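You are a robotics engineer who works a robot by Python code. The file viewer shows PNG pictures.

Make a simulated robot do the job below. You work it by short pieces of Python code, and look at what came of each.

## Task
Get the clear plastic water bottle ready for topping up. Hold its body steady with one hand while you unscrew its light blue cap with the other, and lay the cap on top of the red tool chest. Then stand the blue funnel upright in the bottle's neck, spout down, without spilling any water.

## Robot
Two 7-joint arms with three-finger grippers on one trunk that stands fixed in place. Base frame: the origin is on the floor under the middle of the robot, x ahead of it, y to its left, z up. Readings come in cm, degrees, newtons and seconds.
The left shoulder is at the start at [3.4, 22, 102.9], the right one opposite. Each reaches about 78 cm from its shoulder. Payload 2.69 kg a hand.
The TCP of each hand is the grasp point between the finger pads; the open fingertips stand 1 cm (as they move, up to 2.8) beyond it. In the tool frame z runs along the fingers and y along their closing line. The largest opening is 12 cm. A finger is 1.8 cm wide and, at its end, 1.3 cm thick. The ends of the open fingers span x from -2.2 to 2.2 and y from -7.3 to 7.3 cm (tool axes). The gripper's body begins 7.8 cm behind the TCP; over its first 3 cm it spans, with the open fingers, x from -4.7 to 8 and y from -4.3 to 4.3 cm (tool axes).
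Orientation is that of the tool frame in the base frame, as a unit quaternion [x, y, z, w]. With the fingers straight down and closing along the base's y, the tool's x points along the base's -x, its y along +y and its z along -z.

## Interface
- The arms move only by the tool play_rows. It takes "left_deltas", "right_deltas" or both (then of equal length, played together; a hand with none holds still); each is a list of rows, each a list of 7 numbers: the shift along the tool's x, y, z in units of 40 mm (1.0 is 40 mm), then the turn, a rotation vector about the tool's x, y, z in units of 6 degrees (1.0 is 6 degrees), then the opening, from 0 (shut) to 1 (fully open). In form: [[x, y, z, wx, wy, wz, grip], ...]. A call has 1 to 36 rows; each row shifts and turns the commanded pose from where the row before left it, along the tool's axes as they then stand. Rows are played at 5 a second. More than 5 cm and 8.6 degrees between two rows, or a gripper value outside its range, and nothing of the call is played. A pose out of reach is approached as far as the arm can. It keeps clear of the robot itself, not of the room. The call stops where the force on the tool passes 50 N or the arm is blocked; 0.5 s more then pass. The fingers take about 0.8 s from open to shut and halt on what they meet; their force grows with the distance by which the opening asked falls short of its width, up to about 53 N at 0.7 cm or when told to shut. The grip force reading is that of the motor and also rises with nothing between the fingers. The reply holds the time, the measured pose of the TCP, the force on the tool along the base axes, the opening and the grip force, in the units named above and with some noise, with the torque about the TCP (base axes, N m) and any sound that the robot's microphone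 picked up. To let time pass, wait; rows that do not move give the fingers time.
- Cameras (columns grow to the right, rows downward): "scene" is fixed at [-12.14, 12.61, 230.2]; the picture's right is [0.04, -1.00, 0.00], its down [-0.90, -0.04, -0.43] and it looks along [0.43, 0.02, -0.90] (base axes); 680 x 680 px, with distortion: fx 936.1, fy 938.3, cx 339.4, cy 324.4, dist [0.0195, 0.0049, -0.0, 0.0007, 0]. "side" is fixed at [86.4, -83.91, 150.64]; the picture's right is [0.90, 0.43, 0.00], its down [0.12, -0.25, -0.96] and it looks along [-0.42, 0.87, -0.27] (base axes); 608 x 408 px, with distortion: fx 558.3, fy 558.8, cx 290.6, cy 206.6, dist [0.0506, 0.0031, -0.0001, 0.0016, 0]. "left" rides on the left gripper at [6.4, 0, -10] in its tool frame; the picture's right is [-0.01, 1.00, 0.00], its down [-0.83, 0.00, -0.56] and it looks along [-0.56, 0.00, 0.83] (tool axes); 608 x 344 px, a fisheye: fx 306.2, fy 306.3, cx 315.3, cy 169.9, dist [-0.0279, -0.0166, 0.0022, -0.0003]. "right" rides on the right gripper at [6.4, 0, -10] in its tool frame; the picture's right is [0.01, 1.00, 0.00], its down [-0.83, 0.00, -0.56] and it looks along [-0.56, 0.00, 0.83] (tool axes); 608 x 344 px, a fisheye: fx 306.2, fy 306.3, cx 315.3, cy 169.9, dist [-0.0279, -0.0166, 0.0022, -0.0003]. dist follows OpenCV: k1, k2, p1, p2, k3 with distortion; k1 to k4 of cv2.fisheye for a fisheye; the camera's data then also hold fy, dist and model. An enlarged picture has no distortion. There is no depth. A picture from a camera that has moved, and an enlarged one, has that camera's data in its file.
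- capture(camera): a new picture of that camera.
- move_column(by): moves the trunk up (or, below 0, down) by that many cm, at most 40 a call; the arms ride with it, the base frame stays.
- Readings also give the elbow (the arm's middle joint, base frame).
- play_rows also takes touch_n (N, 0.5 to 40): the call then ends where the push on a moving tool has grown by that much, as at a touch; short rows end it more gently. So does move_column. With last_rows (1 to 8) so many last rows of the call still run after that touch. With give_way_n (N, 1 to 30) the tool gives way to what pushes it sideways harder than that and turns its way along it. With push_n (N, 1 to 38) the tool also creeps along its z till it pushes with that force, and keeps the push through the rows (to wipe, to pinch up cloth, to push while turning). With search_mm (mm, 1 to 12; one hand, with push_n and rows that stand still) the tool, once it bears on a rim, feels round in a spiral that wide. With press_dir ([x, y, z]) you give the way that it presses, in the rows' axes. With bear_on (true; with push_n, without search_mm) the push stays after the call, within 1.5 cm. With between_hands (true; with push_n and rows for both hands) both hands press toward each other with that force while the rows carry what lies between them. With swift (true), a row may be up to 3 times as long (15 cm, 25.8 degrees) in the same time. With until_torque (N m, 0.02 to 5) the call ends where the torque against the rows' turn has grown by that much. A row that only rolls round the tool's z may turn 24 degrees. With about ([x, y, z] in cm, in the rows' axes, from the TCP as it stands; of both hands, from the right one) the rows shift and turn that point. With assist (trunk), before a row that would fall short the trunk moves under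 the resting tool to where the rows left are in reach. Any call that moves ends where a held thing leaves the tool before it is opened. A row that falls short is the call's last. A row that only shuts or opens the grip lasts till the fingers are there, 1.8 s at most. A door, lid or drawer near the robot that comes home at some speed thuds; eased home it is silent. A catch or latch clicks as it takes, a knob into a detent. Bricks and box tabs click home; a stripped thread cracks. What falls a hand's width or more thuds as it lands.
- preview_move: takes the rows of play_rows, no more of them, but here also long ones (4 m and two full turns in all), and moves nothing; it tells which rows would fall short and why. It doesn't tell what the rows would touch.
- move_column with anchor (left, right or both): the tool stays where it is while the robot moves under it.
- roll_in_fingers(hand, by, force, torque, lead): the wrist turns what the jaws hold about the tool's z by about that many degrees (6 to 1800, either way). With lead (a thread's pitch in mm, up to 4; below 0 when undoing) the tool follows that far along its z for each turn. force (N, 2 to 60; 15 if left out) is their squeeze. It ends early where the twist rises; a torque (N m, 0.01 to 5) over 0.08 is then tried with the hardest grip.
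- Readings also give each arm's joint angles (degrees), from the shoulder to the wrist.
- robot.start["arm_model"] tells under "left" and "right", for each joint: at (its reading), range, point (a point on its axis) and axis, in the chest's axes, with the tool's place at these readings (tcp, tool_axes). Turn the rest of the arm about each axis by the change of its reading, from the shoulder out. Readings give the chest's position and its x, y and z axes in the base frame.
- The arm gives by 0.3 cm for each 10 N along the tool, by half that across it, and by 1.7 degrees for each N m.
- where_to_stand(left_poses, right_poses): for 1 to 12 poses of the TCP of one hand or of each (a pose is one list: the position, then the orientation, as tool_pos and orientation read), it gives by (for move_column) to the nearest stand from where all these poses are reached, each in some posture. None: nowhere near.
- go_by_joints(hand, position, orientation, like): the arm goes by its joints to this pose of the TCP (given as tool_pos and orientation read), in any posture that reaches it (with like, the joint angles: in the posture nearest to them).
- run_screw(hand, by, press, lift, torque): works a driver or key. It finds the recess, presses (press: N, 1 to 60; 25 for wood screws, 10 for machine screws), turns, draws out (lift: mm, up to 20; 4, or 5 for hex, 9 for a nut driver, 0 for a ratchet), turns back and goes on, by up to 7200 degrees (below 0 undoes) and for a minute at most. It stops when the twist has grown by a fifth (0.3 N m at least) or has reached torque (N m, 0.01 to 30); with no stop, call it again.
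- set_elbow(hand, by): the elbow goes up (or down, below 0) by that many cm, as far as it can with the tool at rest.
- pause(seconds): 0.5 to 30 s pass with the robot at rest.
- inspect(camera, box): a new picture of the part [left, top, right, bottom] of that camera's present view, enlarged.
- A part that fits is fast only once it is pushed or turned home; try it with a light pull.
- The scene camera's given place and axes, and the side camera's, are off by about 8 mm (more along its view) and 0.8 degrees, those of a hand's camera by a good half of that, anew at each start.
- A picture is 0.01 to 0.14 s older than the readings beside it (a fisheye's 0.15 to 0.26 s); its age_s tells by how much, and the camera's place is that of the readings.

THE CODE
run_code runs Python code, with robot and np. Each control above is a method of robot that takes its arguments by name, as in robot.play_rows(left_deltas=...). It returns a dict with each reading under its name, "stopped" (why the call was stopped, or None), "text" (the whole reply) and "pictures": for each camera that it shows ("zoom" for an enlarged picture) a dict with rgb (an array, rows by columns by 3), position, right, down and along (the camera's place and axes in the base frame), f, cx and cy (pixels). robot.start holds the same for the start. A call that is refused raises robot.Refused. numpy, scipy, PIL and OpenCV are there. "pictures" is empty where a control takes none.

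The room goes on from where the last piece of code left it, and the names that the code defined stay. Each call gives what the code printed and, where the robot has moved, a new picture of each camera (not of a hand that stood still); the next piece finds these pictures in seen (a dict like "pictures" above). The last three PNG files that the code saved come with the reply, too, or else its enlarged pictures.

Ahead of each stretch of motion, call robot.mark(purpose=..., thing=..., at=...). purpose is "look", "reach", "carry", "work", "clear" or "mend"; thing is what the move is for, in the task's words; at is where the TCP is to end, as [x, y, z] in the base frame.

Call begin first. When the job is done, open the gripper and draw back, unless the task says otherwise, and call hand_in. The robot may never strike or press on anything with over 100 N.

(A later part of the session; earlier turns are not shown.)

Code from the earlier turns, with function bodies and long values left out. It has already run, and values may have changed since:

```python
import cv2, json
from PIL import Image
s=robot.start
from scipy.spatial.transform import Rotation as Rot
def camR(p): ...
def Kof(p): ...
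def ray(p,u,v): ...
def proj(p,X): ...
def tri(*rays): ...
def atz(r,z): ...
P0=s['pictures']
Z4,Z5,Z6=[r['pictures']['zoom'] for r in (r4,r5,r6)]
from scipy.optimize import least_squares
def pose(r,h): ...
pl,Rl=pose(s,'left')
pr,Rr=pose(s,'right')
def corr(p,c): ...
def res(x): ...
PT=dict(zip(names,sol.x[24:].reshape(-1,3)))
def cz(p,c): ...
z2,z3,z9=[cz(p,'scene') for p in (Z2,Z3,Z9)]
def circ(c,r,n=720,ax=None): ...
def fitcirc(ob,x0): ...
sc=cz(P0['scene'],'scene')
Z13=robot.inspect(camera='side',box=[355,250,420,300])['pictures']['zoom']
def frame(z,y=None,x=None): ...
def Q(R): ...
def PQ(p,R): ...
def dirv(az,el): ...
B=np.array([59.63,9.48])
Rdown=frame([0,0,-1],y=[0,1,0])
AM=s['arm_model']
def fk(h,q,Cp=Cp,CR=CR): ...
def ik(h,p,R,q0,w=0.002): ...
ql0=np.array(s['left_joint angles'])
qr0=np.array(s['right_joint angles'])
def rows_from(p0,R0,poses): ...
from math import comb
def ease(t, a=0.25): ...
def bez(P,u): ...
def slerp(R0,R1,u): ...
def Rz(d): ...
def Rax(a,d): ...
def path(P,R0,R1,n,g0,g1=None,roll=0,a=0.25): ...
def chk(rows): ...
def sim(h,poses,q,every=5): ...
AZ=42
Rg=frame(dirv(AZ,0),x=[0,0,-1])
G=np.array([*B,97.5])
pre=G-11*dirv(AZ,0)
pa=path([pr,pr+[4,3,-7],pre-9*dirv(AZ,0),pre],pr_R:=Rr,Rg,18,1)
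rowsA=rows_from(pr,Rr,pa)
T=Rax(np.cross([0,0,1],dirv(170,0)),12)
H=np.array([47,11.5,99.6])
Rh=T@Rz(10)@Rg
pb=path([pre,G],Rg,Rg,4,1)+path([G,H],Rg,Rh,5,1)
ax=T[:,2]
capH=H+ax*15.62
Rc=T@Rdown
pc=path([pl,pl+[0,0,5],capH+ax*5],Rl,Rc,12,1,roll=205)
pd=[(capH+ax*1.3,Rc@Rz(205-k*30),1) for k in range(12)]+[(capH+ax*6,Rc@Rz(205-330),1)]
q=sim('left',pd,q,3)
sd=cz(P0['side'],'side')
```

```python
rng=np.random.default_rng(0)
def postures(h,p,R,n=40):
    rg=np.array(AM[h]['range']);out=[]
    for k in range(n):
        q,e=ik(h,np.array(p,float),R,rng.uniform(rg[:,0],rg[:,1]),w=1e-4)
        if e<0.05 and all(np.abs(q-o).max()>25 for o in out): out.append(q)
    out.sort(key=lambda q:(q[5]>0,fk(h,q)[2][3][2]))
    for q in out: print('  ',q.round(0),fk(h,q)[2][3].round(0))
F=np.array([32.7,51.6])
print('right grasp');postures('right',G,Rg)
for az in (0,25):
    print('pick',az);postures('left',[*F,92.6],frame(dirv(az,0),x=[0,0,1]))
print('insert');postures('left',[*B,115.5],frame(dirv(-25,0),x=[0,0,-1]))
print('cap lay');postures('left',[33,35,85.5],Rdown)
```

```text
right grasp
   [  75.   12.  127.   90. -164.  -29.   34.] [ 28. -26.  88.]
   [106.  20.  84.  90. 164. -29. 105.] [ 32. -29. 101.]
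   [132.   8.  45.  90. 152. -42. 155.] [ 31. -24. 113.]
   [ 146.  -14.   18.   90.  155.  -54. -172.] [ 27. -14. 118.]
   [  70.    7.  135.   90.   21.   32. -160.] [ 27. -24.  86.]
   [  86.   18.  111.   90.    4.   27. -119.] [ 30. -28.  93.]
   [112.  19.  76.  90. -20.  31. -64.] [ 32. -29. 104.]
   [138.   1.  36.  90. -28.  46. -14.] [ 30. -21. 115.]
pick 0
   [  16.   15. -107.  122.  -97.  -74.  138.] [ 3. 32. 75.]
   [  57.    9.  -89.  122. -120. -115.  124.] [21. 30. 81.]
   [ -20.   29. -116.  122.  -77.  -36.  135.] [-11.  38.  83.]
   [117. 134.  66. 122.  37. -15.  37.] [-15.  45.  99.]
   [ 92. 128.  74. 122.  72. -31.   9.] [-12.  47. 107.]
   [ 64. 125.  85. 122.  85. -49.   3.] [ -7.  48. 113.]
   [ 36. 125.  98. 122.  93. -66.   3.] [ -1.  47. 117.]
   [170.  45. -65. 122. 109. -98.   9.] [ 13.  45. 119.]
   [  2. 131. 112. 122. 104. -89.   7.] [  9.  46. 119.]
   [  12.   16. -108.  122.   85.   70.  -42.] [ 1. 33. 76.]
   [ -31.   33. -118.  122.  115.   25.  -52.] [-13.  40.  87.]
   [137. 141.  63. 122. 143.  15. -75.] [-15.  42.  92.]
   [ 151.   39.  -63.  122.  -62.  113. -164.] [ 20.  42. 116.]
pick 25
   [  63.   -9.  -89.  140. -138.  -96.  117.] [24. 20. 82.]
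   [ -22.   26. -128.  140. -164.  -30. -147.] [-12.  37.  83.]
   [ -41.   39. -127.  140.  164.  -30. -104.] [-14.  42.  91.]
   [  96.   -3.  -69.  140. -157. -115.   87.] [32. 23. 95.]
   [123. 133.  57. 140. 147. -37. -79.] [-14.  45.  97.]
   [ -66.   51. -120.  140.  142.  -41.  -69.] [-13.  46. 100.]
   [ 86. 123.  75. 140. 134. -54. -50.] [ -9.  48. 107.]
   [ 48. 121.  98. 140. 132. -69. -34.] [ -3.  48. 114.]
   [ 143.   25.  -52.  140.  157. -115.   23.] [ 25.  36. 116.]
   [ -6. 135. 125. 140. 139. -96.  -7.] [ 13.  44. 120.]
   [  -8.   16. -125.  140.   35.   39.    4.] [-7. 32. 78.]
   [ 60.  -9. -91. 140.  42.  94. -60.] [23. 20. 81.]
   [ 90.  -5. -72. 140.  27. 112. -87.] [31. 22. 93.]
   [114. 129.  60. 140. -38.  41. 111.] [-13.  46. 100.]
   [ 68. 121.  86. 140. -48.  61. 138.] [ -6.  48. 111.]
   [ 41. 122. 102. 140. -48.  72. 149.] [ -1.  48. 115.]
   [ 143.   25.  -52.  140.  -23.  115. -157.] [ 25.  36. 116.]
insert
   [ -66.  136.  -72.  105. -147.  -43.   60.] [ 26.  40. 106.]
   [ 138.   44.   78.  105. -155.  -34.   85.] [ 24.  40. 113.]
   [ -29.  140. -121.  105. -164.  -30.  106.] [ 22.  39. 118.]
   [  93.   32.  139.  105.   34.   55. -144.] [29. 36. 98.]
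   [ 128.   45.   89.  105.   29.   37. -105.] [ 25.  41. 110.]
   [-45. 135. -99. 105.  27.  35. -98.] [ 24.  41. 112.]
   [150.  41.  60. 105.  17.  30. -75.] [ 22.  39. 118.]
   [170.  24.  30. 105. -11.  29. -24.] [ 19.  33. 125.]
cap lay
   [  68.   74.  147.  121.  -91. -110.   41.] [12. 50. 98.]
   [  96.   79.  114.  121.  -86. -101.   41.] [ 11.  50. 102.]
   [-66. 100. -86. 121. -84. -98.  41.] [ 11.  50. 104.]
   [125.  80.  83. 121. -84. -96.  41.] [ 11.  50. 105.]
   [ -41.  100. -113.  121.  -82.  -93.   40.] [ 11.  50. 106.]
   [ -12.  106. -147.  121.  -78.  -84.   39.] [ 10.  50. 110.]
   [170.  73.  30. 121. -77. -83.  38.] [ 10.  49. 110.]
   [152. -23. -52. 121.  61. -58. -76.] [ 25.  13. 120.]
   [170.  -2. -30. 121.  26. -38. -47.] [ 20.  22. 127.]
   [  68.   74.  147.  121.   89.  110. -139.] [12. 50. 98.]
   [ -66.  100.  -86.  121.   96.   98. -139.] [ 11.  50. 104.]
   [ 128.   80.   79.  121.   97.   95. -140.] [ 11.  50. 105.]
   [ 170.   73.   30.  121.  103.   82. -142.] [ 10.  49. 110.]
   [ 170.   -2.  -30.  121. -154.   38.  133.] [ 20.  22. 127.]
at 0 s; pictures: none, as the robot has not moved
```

```python
d=dirv(AZ,0)
def sstep(u,a,b):
    t=np.clip((u-a)/(b-a),0,1);return float(ease(t,0.25))
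n=27;pa=[]
for i in range(1,n+1):
    t=i/n;u=float(ease(t,0.25))
    pa.append((bez([pr,pr+[6,3,-9],G-25*d,G-12*d,G],u),slerp(Rr,Rg,sstep(t,0,0.72)),1))
rowsA=rows_from(pr,Rr,pa);print(chk(rowsA))
handpts=np.array([[x,y,z] for x in(-2.2,2.2) for y in(-7.3,-6,6,7.3) for z in(1,-3)]+[[x,y,z] for x in(-4.7,10) for y in(-4.3,0,4.3) for z in(-7.8,-13)])
cl=[(np.linalg.norm((p+handpts@R.T)[:,:2]-B,axis=1).min()-4,(p+handpts@R.T)[:,2].min()) for p,R,g in pa]
print(np.array(cl).T)
pv=robot.preview_move(right_deltas=rowsA)['text'];print(pv)
def show(r):
    print(r['text'])
if 'every row is in reach' in pv and min(c[0] for c in cl)>1.5:
    robot.mark(purpose='reach',thing='clear plastic water bottle',at=[float(v) for v in G])
    r=robot.play_rows(right_deltas=rowsA);show(r)
```

```text
(27, np.float64(2.38), np.float64(6.68))
[[ 29.27  29.    28.56  27.96  27.2   26.25  25.08  23.84  22.58  21.31
   20.03  18.74  17.43  16.03  14.54  12.94  11.22   9.4    7.51   5.63
    4.     2.89   2.27   2.03   2.01   2.06   2.08]
 [112.63 112.08 111.18 109.95 108.45 106.75 104.96 103.26 101.73 100.38
   98.7   96.43  94.35  92.5   90.9   89.67  88.79  88.19  87.83  87.65
   87.56  87.52  87.51  87.5   87.5   87.5   87.5 ]]
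every row is in reach
time: 5.9
left_tool_pos: [32.87, 22.04, 113.83]
left_orientation: [-0.001, 1.0, 0.0, 0.001]
left_force: [0.1, 1.5, 0.7]
left_wrist_torque: [0.02, 0.02, 0.01]
left_finger_gap: 12.0
left_finger_force: 0.1
left_joint angles: [169.5, 40.4, 70.7, 88.1, -44.8, -113.3, 49.4]
left_elbow: [15.81, 38.88, 123.36]
right_tool_pos: [59.59, 9.47, 97.39]
right_orientation: [-0.254, 0.661, 0.255, 0.659]
right_force: [0.5, 0.1, 0.3]
right_wrist_torque: [-0.02, -0.01, -0.02]
right_finger_gap: 12.01
right_finger_force: 0.0
right_joint angles: [74.7, 11.9, 126.6, 90.2, -163.7, -29.1, 33.6]
right_elbow: [28.36, -25.69, 88.35]
right joints allow a turn about the tool's z of: [170.0, -200.0]
trunk travel left (down, up): [-39.3, 4.4]
chest position: [1.45, -0.01, 103.52]
chest axes: [[0.9475, 0.0, -0.3197], [0.0, 1.0, -0.0001], [0.3197, 0.0001, 0.9475]]
at 6 s; pictures: scene, right, side
```

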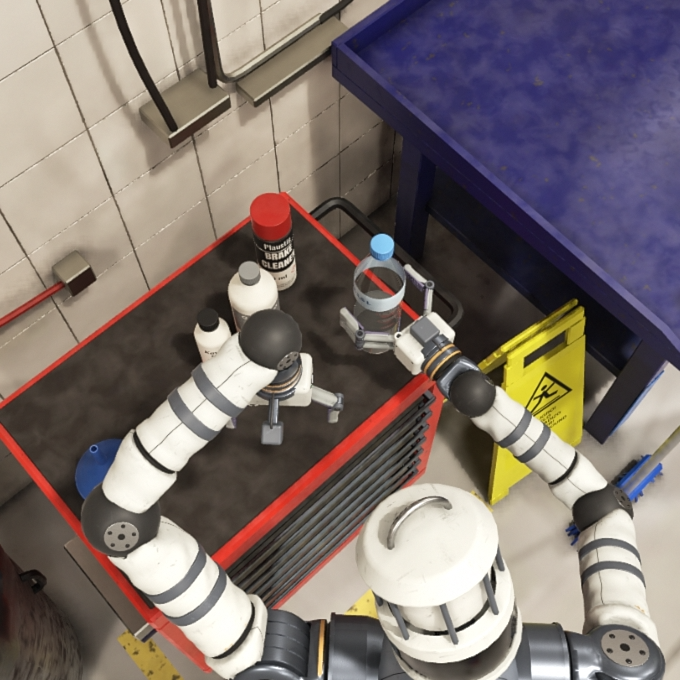

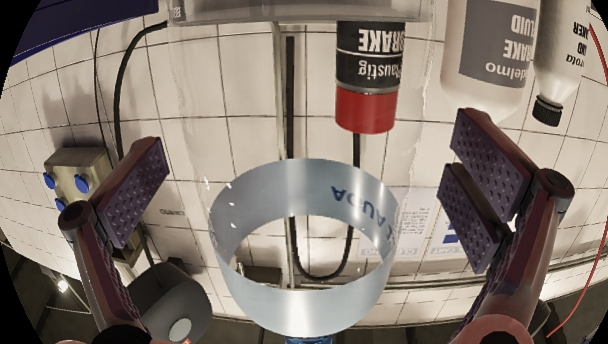

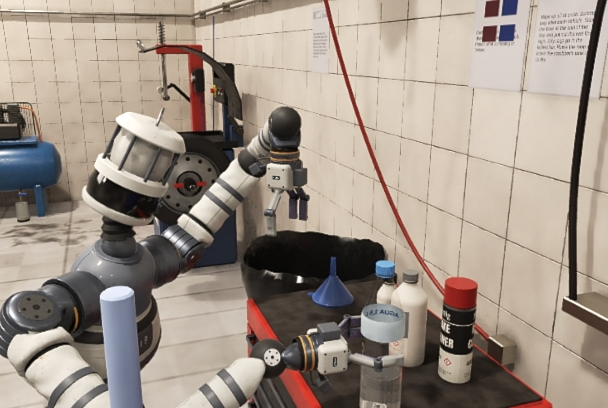

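```python
pic=seen['right'];p,R=pose(r,'right');rA=r;picA=pic
print('cam in tool',R.T@(pic['position']-p),R.T@camR(pic))
def overlay(pic,curves,name,scale=2):
    im=cv2.resize(np.ascontiguousarray(pic['rgb']),None,fx=scale,fy=scale,interpolation=cv2.INTER_CUBIC)
    for c,col in curves:
        for u,v in proj(pic,c):
            if np.isfinite(u) and abs(u)<5000 and abs(v)<5000: cv2.circle(im,(int((u+.5)*scale),int((v+.5)*scale)),1,col,-1)
    Image.fromarray(im).save(name)
tips=np.array([[2.2,6,1],[0.4,6,1],[-0.4,6,1],[-2.2,6,1],[.9,-6,1],[-.9,-6,1]])
overlay(pic,[(circ([*B,99.5],4.03,90),(255,0,0)),(circ([*B,103.3],4.03,90),(255,0,0)),(p+tips@R.T,(0,255,0))],'ov.png')
```

```text
cam in tool [ 6.36  0.1  -9.95] [[ 0.01 -0.83 -0.56]
 [ 1.    0.    0.  ]
 [-0.   -0.56  0.83]]
at 6 s; pictures: ov.png
```

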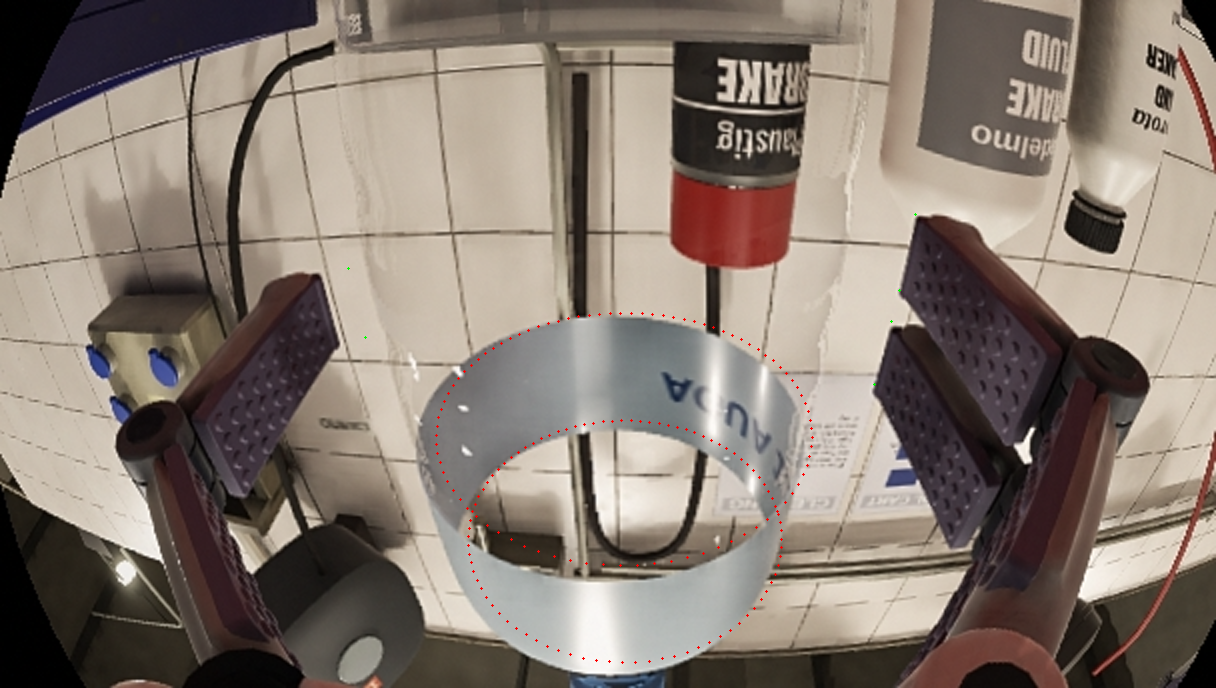

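```python
gR=7.5/12
r=robot.play_rows(right_deltas=[[0,0,0,0,0,0,gR]]*2);show(r)
```

```text
time: 7.2
left_tool_pos: [32.88, 22.02, 113.83]
left_orientation: [-0.001, 1.0, 0.0, 0.001]
left_force: [0.6, 0.2, -0.1]
left_mean force: [0.09, 0.08, -0.04]
left_wrist_torque: [-0.03, 0.02, 0.01]
left_finger_gap: 12.0
left_finger_force: 0.0
left_joint angles: [169.5, 40.4, 70.7, 88.1, -44.8, -113.3, 49.4]
left_elbow: [15.81, 38.88, 123.36]
right_tool_pos: [59.61, 9.44, 97.41]
right_orientation: [-0.253, 0.661, 0.253, 0.66]
right_force: [0.5, -0.3, 0.6]
right_mean force: [0.32, -0.13, 0.34]
right_wrist_torque: [-0.01, -0.04, -0.02]
right_finger_gap: 7.58
right_finger_force: 5.3
right_joint angles: [74.7, 12.0, 126.6, 90.2, -163.7, -29.1, 33.6]
right_elbow: [28.36, -25.69, 88.35]
right joints allow a turn about the tool's z of: [170.0, -200.0]
trunk travel left (down, up): [-39.3, 4.4]
chest position: [1.45, -0.03, 103.52]
chest axes: [[0.9475, 0.0, -0.3197], [0.0, 1.0, 0.0001], [0.3197, -0.0001, 0.9475]]
at 7 s; pictures: scene, right, side
```

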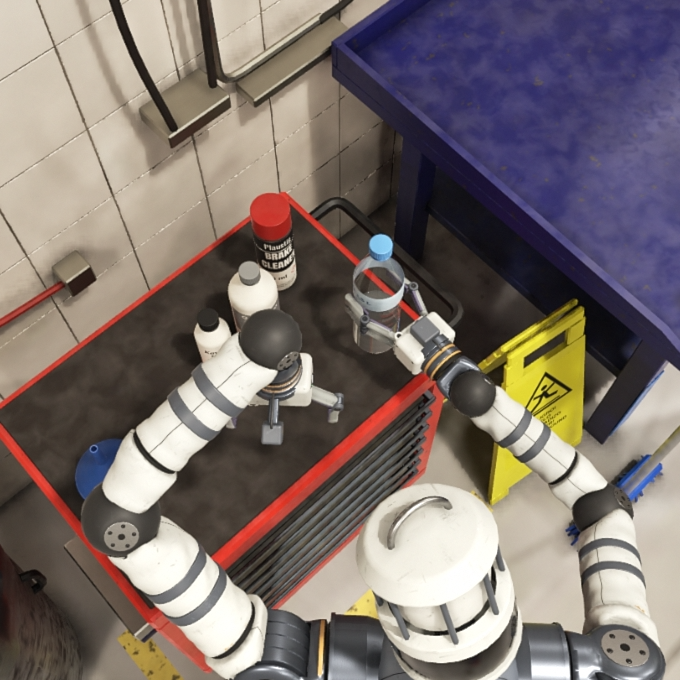

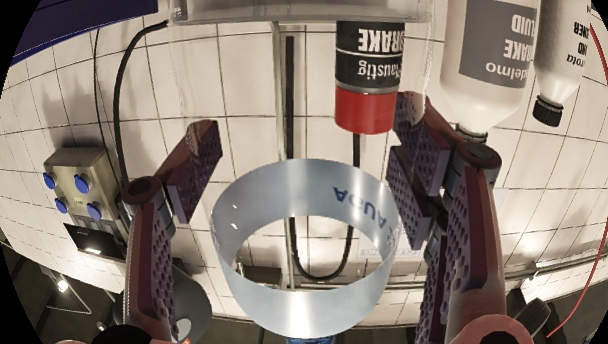

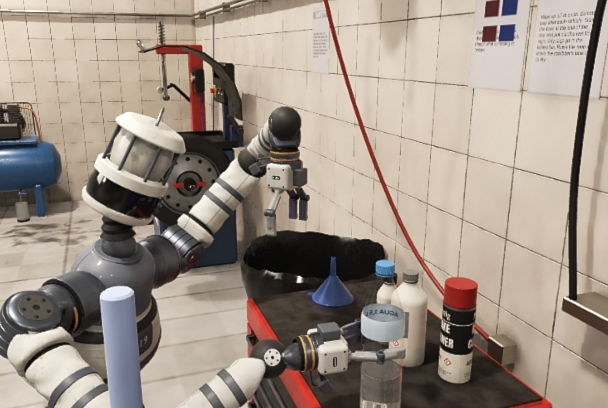

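```python
gR=7.02/12
r=robot.play_rows(right_deltas=[[0,0,0,0,0,0,gR]]);print(r['right_finger_gap'],r['right_finger_force'],r['right_force'],r['right_wrist_torque'])
rG=r;pG,RG=pose(r,'right')
Za=robot.inspect(camera='scene',box=[310,215,460,365])['pictures']['zoom']
Zb=robot.inspect(camera='side',box=[355,250,420,300])['pictures']['zoom']
pl,Rl=pose(r,'left')
n=31
pb=[(bez([G,G+[0,0,3],H+[5,-1,0.6],H],sstep(i/n,0,1)),slerp(Rg,Rh,sstep(i/n,0.25,1)),gR) for i in range(1,n+1)]
hov=capH+ax*5.2
pc=[(bez([pl,pl+[1,-1,6],hov],sstep(i/n,0,0.85)),slerp(Rl,Rc,sstep(i/n,0,0.6))@Rz(200*float(ease(i/n,0.12))),1-0.45*sstep(i/n,0.6,1)) for i in range(1,n+1)]
rowsR=rows_from(G,Rg,pb);rowsL=rows_from(pl,Rl,pc);print(chk(rowsR),chk(rowsL))
print(robot.preview_move(left_deltas=rowsL,right_deltas=rowsR)['text'])
def fingerpts(gap):
    t=np.interp(gap,[0,3,6,8,12],[2.8,2.75,2.5,2.1,1.0])
    return np.array([[x,sy*(gap/2+dy),z] for x in(-2.2,0,2.2) for sy in(-1,1) for dy in(0,1.3) for z in(t,t-4)])
print([round(float(np.linalg.norm((a[0]+fingerpts(a[2]*12)@a[1].T)-(b[0]+b[1]@[-15.7,0,0]),axis=1).min()),1) for a,b in zip(pc,pb)])
print([round(float((circ(b[0]+b[1]@[14.9,0,0],4,36,b[1][:,0]))[:,2].min()),1) for b in pb])
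```

```text
7.31 26.2 [0.7, -0.5, 0.4] [0.01, -0.01, -0.01]
(31, np.float64(0.74), np.float64(0.9)) (31, np.float64(1.06), np.float64(7.39))
every row is in reach
[25.2, 25.5, 26.1, 26.7, 27.3, 26.6, 25.4, 23.9, 22.3, 20.6, 18.9, 17.2, 15.6, 13.9, 12.4, 11.1, 9.9, 8.4, 6.9, 5.8, 5.2, 4.9, 4.8, 5.0, 5.1, 5.2, 5.1, 4.8, 4.5, 4.3, 4.3]
[82.6, 82.7, 82.8, 83.0, 83.2, 83.4, 83.6, 83.9, 84.1, 84.3, 84.5, 84.6, 84.7, 84.7, 84.8, 84.8, 84.8, 84.8, 84.8, 84.7, 84.7, 84.6, 84.5, 84.5, 84.4, 84.3, 84.3, 84.2, 84.2, 84.2, 84.2]
at 8 s; pictures: scene, right, side, 048_zoom.png, 049_zoom.png
```

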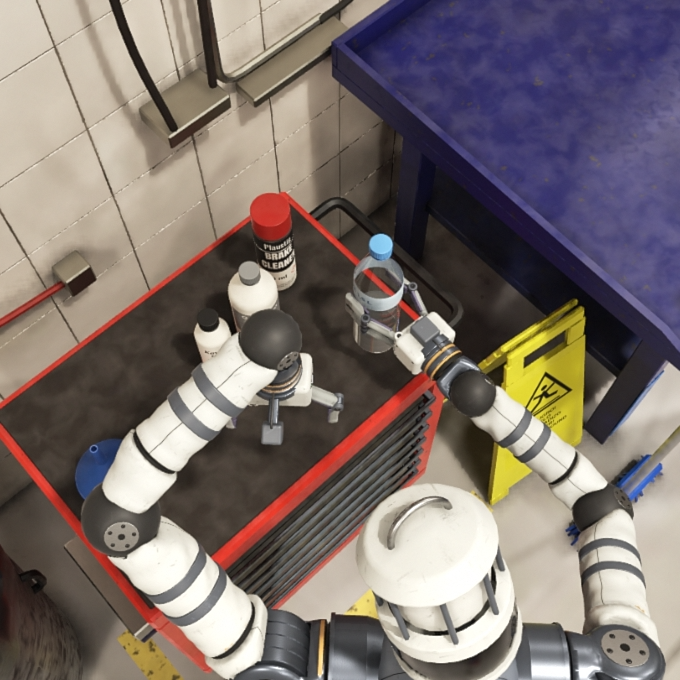

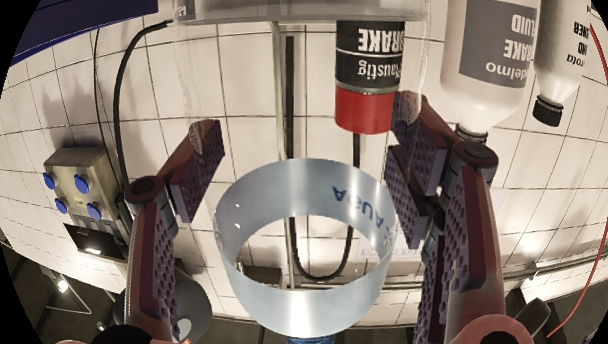

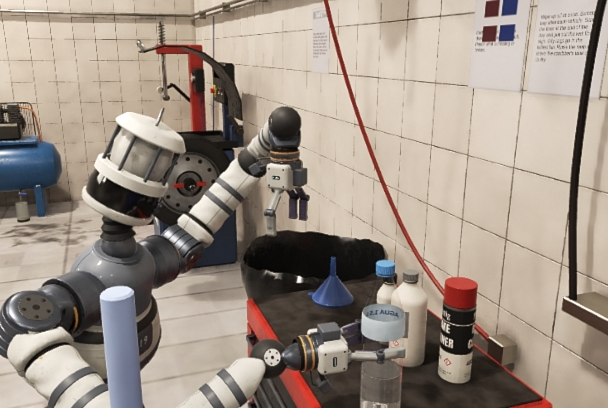

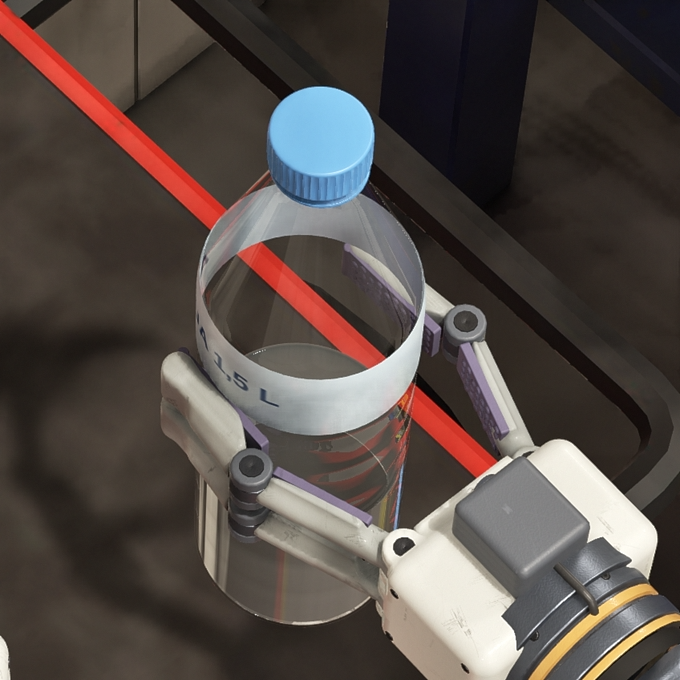

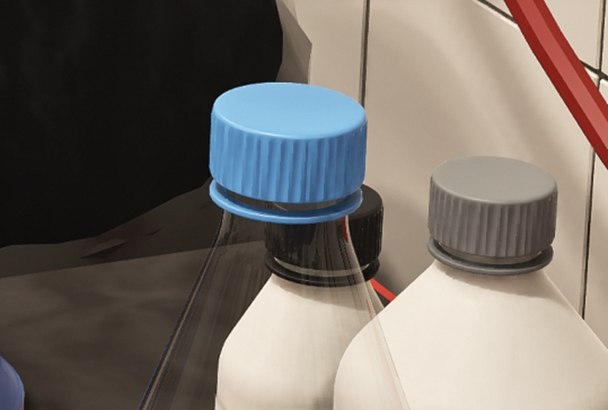

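```python
robot.mark(purpose='carry',thing='clear plastic water bottle',at=[float(v) for v in H])
r=robot.play_rows(left_deltas=rowsL,right_deltas=rowsR);show(r)
print(H,hov)
```

```text
time: 14.7
left_tool_pos: [42.95, 12.33, 119.79]
left_orientation: [0.979, -0.174, 0.104, 0.002]
left_force: [-0.2, -0.1, -0.9]
left_wrist_torque: [-0.02, 0.01, 0.01]
left_finger_gap: 6.55
left_finger_force: 0.2
left_joint angles: [157.2, 15.1, 88.2, 51.7, -63.3, -116.0, -157.0]
left_elbow: [22.84, 26.89, 124.34]
right_tool_pos: [46.83, 11.37, 99.5]
right_orientation: [-0.348, 0.574, 0.265, 0.692]
right_force: [-0.3, -0.1, -5.1]
right_wrist_torque: [0.0, 0.06, -0.03]
right_finger_gap: 7.34
right_finger_force: 23.0
right_joint angles: [61.9, 14.1, 130.0, 115.6, -164.4, -34.8, 18.4]
right_elbow: [24.46, -26.9, 83.35]
left joints allow a turn about the tool's z of: [10.0, -330.0]
right joints allow a turn about the tool's z of: [180.0, -190.0]
trunk travel left (down, up): [-39.3, 4.4]
chest position: [1.48, -0.01, 103.49]
chest axes: [[0.9471, 0.0, -0.3209], [0.0, 1.0, -0.0001], [0.3209, 0.0001, 0.9471]]
[47.  11.5 99.6] [ 42.74  12.25 119.97]
at 15 s; pictures: scene, right, left, side
```

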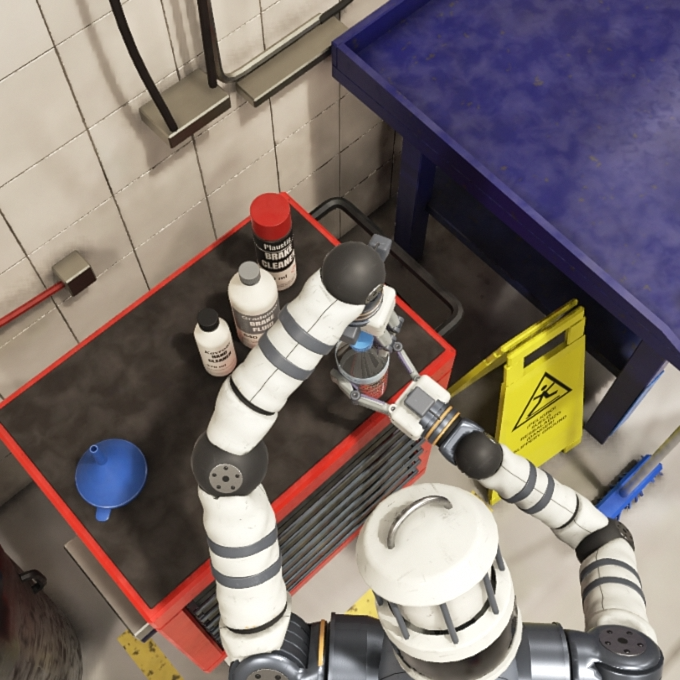

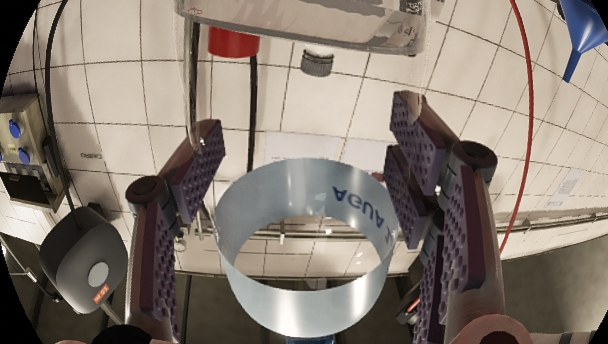

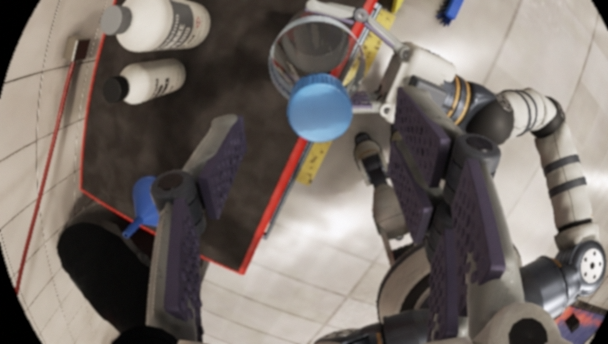

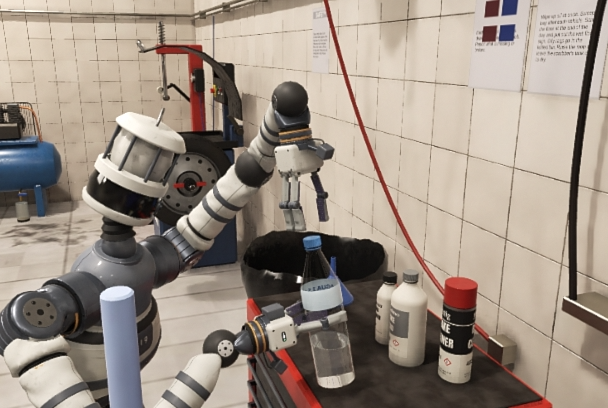

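```python
rH=r
Zc=robot.inspect(camera='left',box=[215,55,435,205])['pictures']['zoom']
Zd=robot.inspect(camera='side',box=[270,195,355,262])['pictures']['zoom']
Ze=robot.inspect(camera='scene',box=[55,420,170,535])['pictures']['zoom']
pL,RL=pose(r,'left');pR,RR=pose(r,'right')
g=6.55
print(proj(Zc,pL+np.array([[2.2,g/2,2.45],[0.4,g/2,2.45],[-0.4,g/2,2.45],[-2.2,g/2,2.45],[.9,-g/2,2.45],[-.9,-g/2,2.45]])@RL.T))
capG,e=tri(ray(cz(Za,'scene'),321,132),ray(cz(Zb,'side'),289.5,110));print(capG,e)
cap0,e=tri(ray(z2,327,131),ray(cz(Z13,'side'),287.5,113));print(cap0,e)
cap_in_R=RG.T@(capG-pG);print(cap_in_R)
capN=pR+RR@cap_in_R;print(capN,RL.T@(capN-pL),proj(Zc,capN),proj(cz(Zd,'side'),capN))
```

```text
[[466.21 206.56]
 [452.64 304.96]
 [447.22 344.21]
 [436.21 424.03]
 [ 85.45 280.73]
 [ 99.09 368.82]]
[ 59.58   9.69 113.05] [0.01, 0.01]
[ 59.61   9.5  113.06] [0.01, 0.01]
[-15.63   0.25   0.12]
[ 43.58  12.13 114.77] [-0.38  0.13  5.04] [[277.89 286.09]] [[295.49 264.36]]
at 15 s; pictures: 054_zoom.png, 055_zoom.png, 056_zoom.png
```

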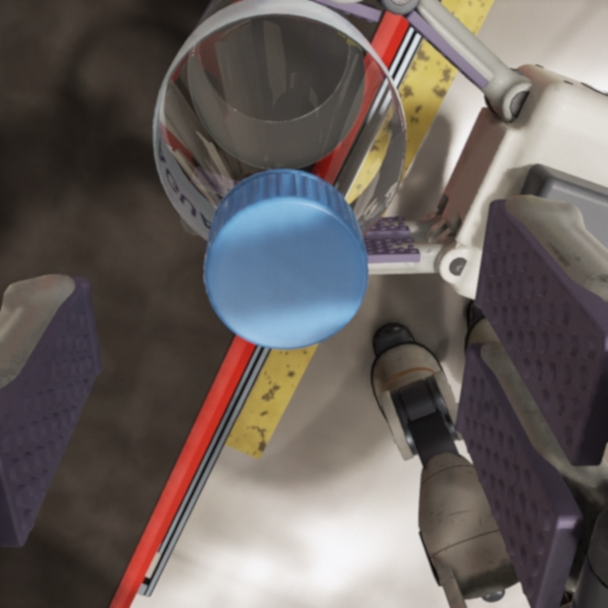

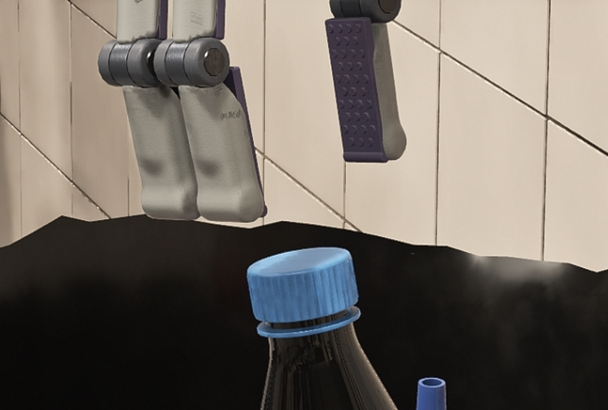

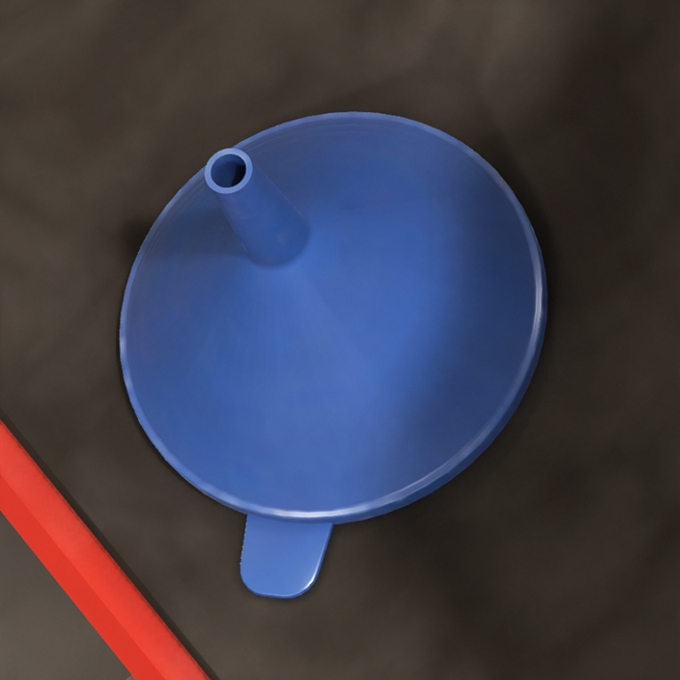

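```python
def totool(pic,p,R):
    q=dict(pic);q['position']=R.T@(pic['position']-p)
    for k in('right','down','along'): q[k]=R.T@pic[k]
    return q
tc=totool(Zc,pL,RL);td=totool(cz(Zd,'side'),pL,RL)
pl0,Rl0=pose(s,'left');t5=totool(Z5,pl0,Rl0);t6=totool(Z6,pl0,Rl0)
uv=np.array([(491,201),(476,300),(469,344),(457,427),(89,281),(102,370)],float)
def f(x):
    c=x[:6];gg,t=x[6:8];X=x[8:11];sh=np.r_[x[11:14],0,0,0]
    P=np.array([[2.22,gg,t],[0.42,gg,t],[-0.42,gg,t],[-2.22,gg,t],[.9,-gg,t],[-.9,-gg,t]])
    a=corr(tc,c);b=corr(td,sh)
    q=proj(a,circ(X,1.69,360))
    return np.r_[c[:3]/.3,c[3:]/.3,sh[:3]/.3,(proj(a,P)-uv).ravel()/1.5,(proj(b,P[[5,4,0]])-[(344,162),(386,163),(267,215)]).ravel()/2,
      (proj(b,X)[0]-[299,262])/2,(np.array([q[:,0].min(),q[:,0].max(),q[:,1].min(),q[:,1].max()])-[205,367,196,347])/1.5,
      (proj(corr(t5,c),Rl0.T@(PT['tip']-pl0))[0]-[295,427])/6,(proj(corr(t6,c),Rl0.T@(PT['mFR']-pl0))[0]-[187,59])/6]
so=least_squares(f,np.r_[np.zeros(6),3.4,2.45,0,0,5,0,0,0]);print(so.x,so.fun)
CL=so.x[:6];capT=so.x[8:11]
print('bottle axis in left tool',RL.T@(RR@RG.T@[0,0,1]))
# cap height from the side view
zb=cz(Z13,'side')
for nm,uvv in [('topL',(210,116)),('botL',(208,172)),('ringL',(207,193)),('topR',(366,122)),('botR',(363,180)),('ringR',(362,200))]:
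    o,dd=ray(zb,*uvv);nn=cap0-o;nn[2]=0;print(nm,o+dd*((cap0-o)@nn)/(dd@nn))
```

```text
[-0.13 -0.21  0.26 -0.   -0.02  0.24  3.38  2.46 -0.15  0.07  4.96  0.02
 -0.04 -0.03] [-0.44 -0.68  0.85 -0.02 -0.07  0.8   0.05 -0.12 -0.1  -0.01  0.03 -0.22
  1.37  0.19  0.12 -0.03 -1.   -0.43 -0.74  0.31 -0.17  0.48 -0.01 -0.93
 -0.2  -0.22 -0.23  0.7   0.42 -0.17  0.36 -0.21  0.6  -0.7  -0.15  0.53
  0.11]
bottle axis in left tool [ 0.    0.01 -1.  ]
topL [ 57.97   9.03 112.87]
botL [ 57.97   9.03 111.53]
ringL [ 57.97   9.03 111.02]
topR [ 61.26   9.97 112.96]
botR [ 61.26   9.97 111.57]
ringR [ 61.26   9.97 111.1 ]
at 15 s; pictures: none, as the robot has not moved
```

```python
capW=pL+RL@capT;axW=RR@RG.T@np.array([0,0,1.])
RLc=frame(-axW,x=RL[:,0]);tgt=capW+axW*1.3
pp=path([pL,tgt],RL,RLc,6,6.55/12,4.6/12)
robot.mark(purpose='reach',thing='light blue cap',at=[float(v) for v in tgt])
r=robot.play_rows(left_deltas=rows_from(pL,RL,pp));show(r)
p,R=pose(r,'left');print(tgt,R.T@(tgt-p),R.T@axW)
Zc2=robot.inspect(camera='left',box=[235,70,415,220])['pictures']['zoom']
Zd2=robot.inspect(camera='side',box=[280,210,345,262])['pictures']['zoom']
print(proj(corr(totool(Zc2,p,R),CL),[0,0,1.3]))
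```

```text
time: 16.4
left_tool_pos: [43.35, 12.18, 116.4]
left_orientation: [0.979, -0.173, 0.104, -0.003]
left_force: [0.0, 0.2, 0.8]
left_wrist_torque: [-0.02, 0.05, 0.02]
left_finger_gap: 4.73
left_finger_force: 0.2
left_joint angles: [154.7, 19.6, 87.1, 62.8, -62.8, -110.6, -152.0]
left_elbow: [23.27, 29.24, 122.94]
right_tool_pos: [46.83, 11.37, 99.52]
right_orientation: [-0.351, 0.572, 0.264, 0.692]
right_force: [-0.8, -0.2, -4.0]
right_wrist_torque: [0.01, 0.06, -0.01]
right_finger_gap: 7.34
right_finger_force: 22.5
right_joint angles: [62.1, 14.2, 129.8, 115.6, -164.3, -34.9, 18.3]
right_elbow: [24.68, -26.97, 83.44]
left joints allow a turn about the tool's z of: [20.0, -330.0]
trunk travel left (down, up): [-39.3, 4.4]
chest position: [1.48, -0.01, 103.49]
chest axes: [[0.9472, 0.0, -0.3208], [0.0, 1.0, -0.0001], [0.3208, 0.0001, 0.9472]]
[ 43.53  12.16 116.17] [ 0.13 -0.03  0.26] [ 0. -0. -1.]
[[273.75 313.13]]
at 16 s; pictures: scene, left, side, 058_zoom.png, 059_zoom.png
```

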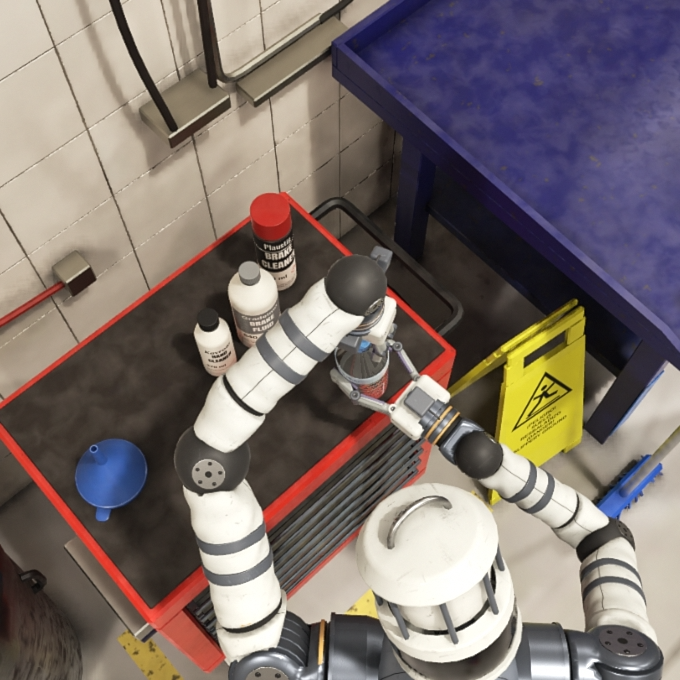

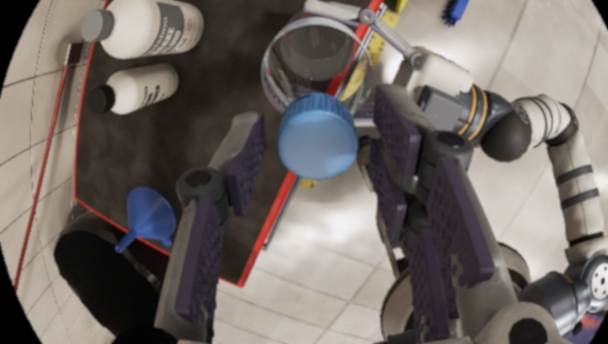

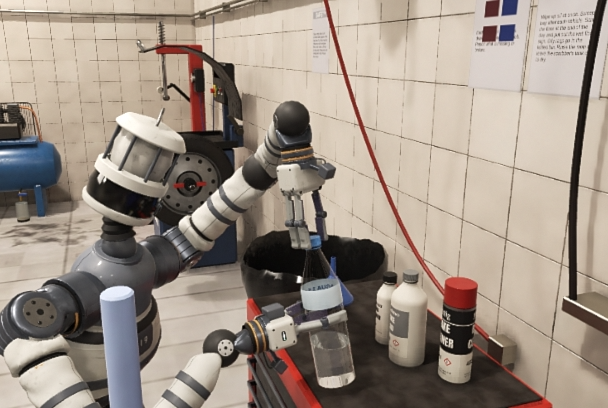

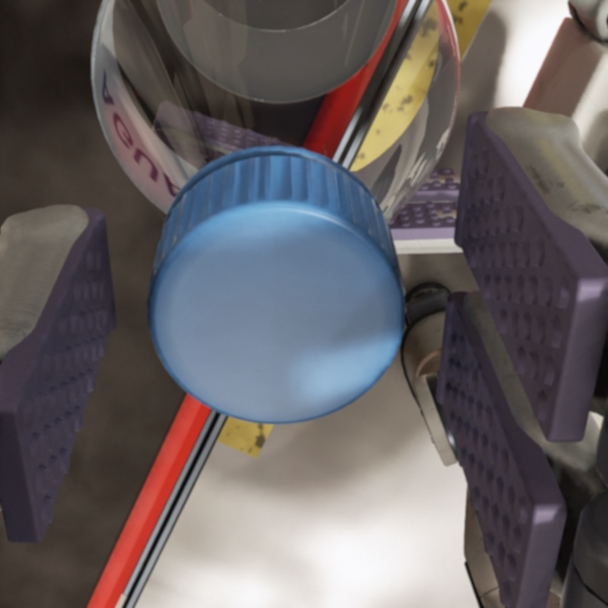

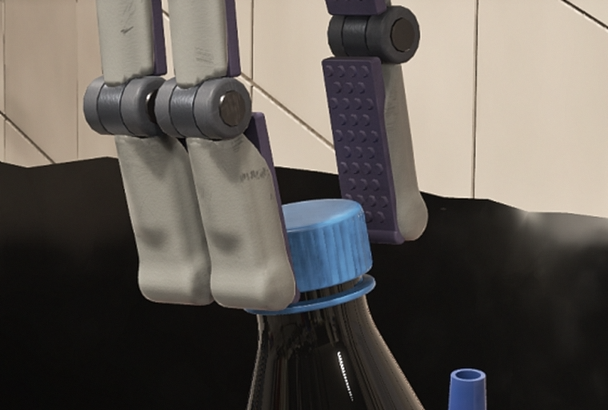

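```python
a=corr(totool(Zc2,p,R),CL)
def f(X):
    q=proj(a,circ(X,1.69,360));return np.array([q[:,0].min(),q[:,0].max(),q[:,1].min(),q[:,1].max()])-[149,404,201,423]
so=least_squares(f,[0,0,1.5]);print(so.x,so.fun)
dlt=(so.x-[0,0,1.3]+R.T@(tgt-p))/2;print(dlt)
gL=2.5/12
if np.abs(dlt).max()<0.4:
    r=robot.play_rows(left_deltas=[[*[float(v) for v in dlt/4],0,0,0,3.9/12],[0,0,0,0,0,0,gL],[0,0,0,0,0,0,gL]]);show(r)
    Zd3=robot.inspect(camera='side',box=[280,210,345,262])['pictures']['zoom']
```

```text
[-0.12  0.04  1.31] [ 0.15 -0.15 -0.16  0.18]
[0.01 0.   0.14]
time: 18.0
left_tool_pos: [43.57, 12.16, 116.07]
left_orientation: [0.979, -0.173, 0.104, -0.003]
left_force: [0.7, 0.0, 0.4]
left_mean force: [0.45, 0.0, -0.09]
left_wrist_torque: [-0.03, -0.05, 0.02]
left_finger_gap: 3.34
left_finger_force: 52.0
left_joint angles: [154.6, 19.8, 87.0, 63.3, -62.8, -110.3, -151.8]
left_elbow: [23.03, 29.11, 123.44]
right_tool_pos: [46.83, 11.37, 99.51]
right_orientation: [-0.353, 0.571, 0.265, 0.692]
right_force: [-0.7, 0.3, -4.3]
right_mean force: [-0.13, -0.05, -4.16]
right_wrist_torque: [0.02, 0.03, 0.03]
right_finger_gap: 7.34
right_finger_force: 22.9
right_joint angles: [62.1, 14.2, 129.8, 115.6, -164.4, -34.8, 18.2]
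right_elbow: [24.71, -27.04, 83.16]
left joints allow a turn about the tool's z of: [20.0, -330.0]
trunk travel left (down, up): [-39.3, 4.4]
chest position: [1.48, -0.02, 103.49]
chest axes: [[0.9471, 0.0, -0.3208], [0.0, 1.0, 0.0], [0.3208, 0.0, 0.9471]]
at 18 s; pictures: scene, left, side, 062_zoom.png
```

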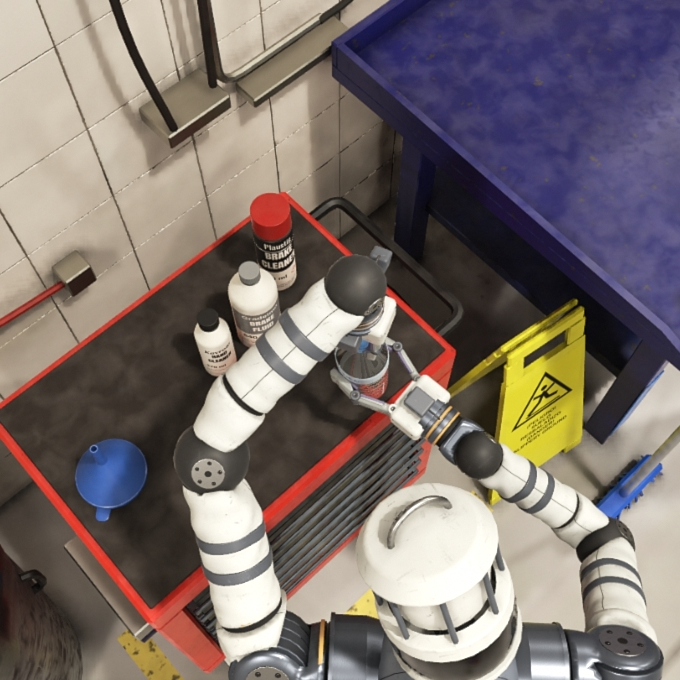

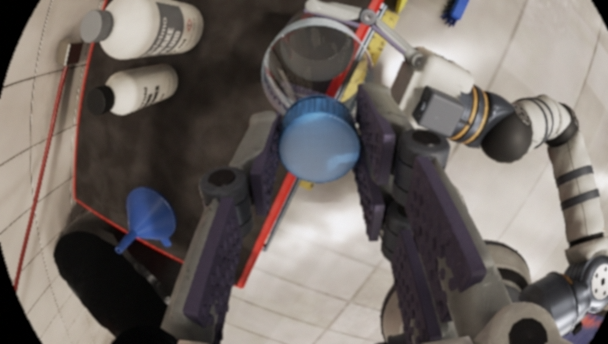

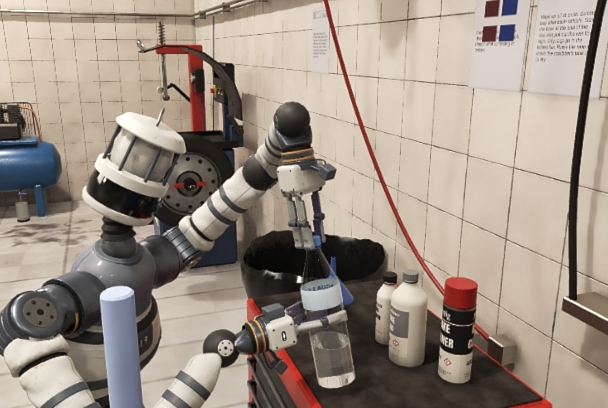

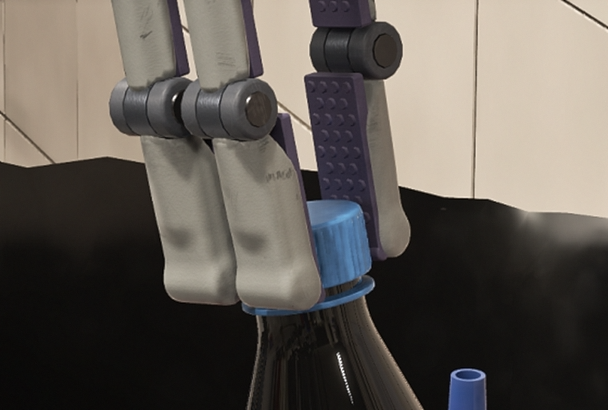

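```python
robot.mark(purpose='work',thing='light blue cap',at=[float(v) for v in tgt+axW*0.3])
def turn(degs,g,lead=3): return [[0,0,-lead*a/360/40,0,0,-a/6,g] for a in degs]
r=robot.play_rows(left_deltas=turn([3,5,7,8,8,8],gL));show(r)
c=robot.capture(camera='right')
Image.fromarray(np.vstack([rH['pictures']['right']['rgb'] if rH['pictures'].get('right') else picA['rgb'],c['pictures']['right']['rgb']])).save('cmp.png')
```

```text
time: 19.9
left_tool_pos: [43.33, 12.23, 116.13]
left_orientation: [0.981, 0.164, 0.096, 0.031]
left_force: [1.2, 1.7, 0.8]
left_wrist_torque: [0.03, 0.12, -0.04]
left_finger_gap: 3.34
left_finger_force: 51.9
left_joint angles: [158.2, 19.1, 79.9, 62.7, -57.7, -107.5, -114.8]
left_elbow: [22.22, 29.05, 124.49]
right_tool_pos: [46.91, 11.52, 99.58]
right_orientation: [-0.35, 0.57, 0.266, 0.694]
right_force: [-0.6, -2.1, -5.2]
right_wrist_torque: [0.23, -0.19, 0.09]
right_finger_gap: 7.31
right_finger_force: 22.4
right_joint angles: [61.7, 14.2, 130.0, 115.8, -164.6, -34.3, 18.3]
right_elbow: [24.09, -27.0, 83.02]
left joints allow a turn about the tool's z of: [60.0, -290.0]
trunk travel left (down, up): [-39.3, 4.4]
chest position: [1.48, -0.02, 103.49]
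chest axes: [[0.9472, 0.0, -0.3208], [0.0, 1.0, 0.0], [0.3208, 0.0, 0.9472]]
at 20 s; pictures: scene, left, side, cmp.png
```

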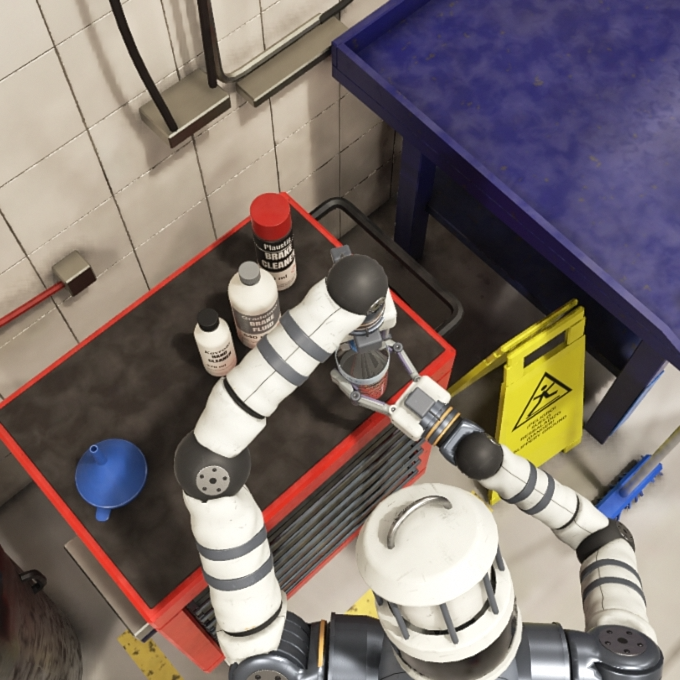

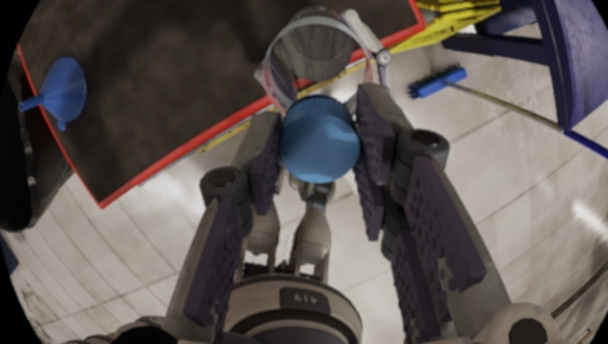

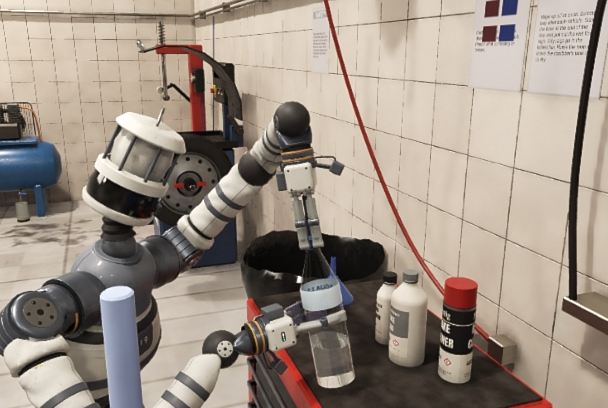

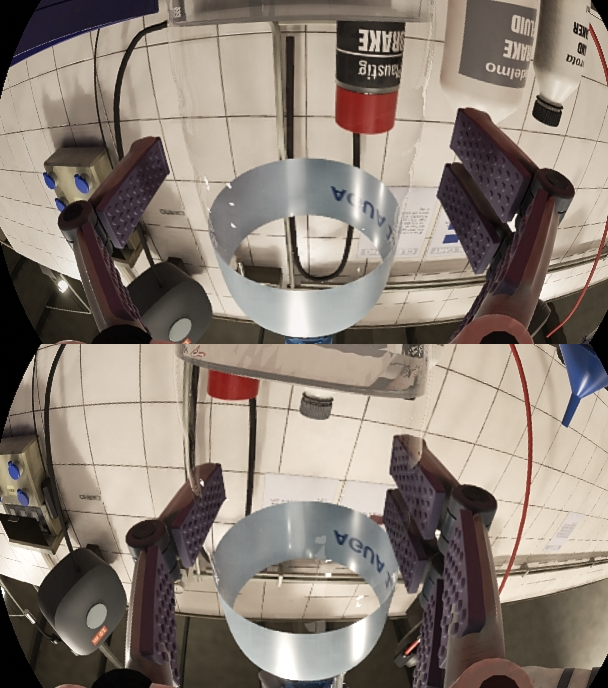

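```python
rows=turn([5]+[8.4]*32+[5],gL)
pv=robot.preview_move(left_deltas=rows)['text'];print(pv)
if 'every row is in reach' in pv:
    r=robot.play_rows(left_deltas=rows);show(r)
    Zd4=robot.inspect(camera='side',box=[280,210,345,262])['pictures']['zoom']
```

```text
every row is in reach
time: 27.1
left_tool_pos: [43.42, 12.11, 116.42]
left_orientation: [0.852, -0.513, 0.096, -0.041]
left_force: [0.0, -0.8, 0.1]
left_wrist_torque: [-0.03, 0.02, 0.03]
left_finger_gap: 3.34
left_finger_force: 50.8
left_joint angles: [170.2, 14.5, 55.7, 62.6, -39.3, -97.9, 155.3]
left_elbow: [18.54, 27.15, 127.5]
right_tool_pos: [46.96, 11.68, 99.57]
right_orientation: [-0.349, 0.572, 0.263, 0.694]
right_force: [-0.9, 1.0, -4.3]
right_wrist_torque: [-0.16, 0.07, -0.09]
right_finger_gap: 7.31
right_finger_force: 21.3
right_joint angles: [62.0, 13.9, 129.9, 115.7, -164.7, -34.9, 18.3]
right_elbow: [24.3, -26.76, 83.02]
left joints allow a turn about the tool's z of: [340.0, -10.0]
trunk travel left (down, up): [-39.3, 4.4]
chest position: [1.5, -0.02, 103.45]
chest axes: [[0.9467, 0.0, -0.3221], [0.0, 1.0, -0.0001], [0.3221, 0.0, 0.9467]]
at 27 s; pictures: scene, left, side, 069_zoom.png
```

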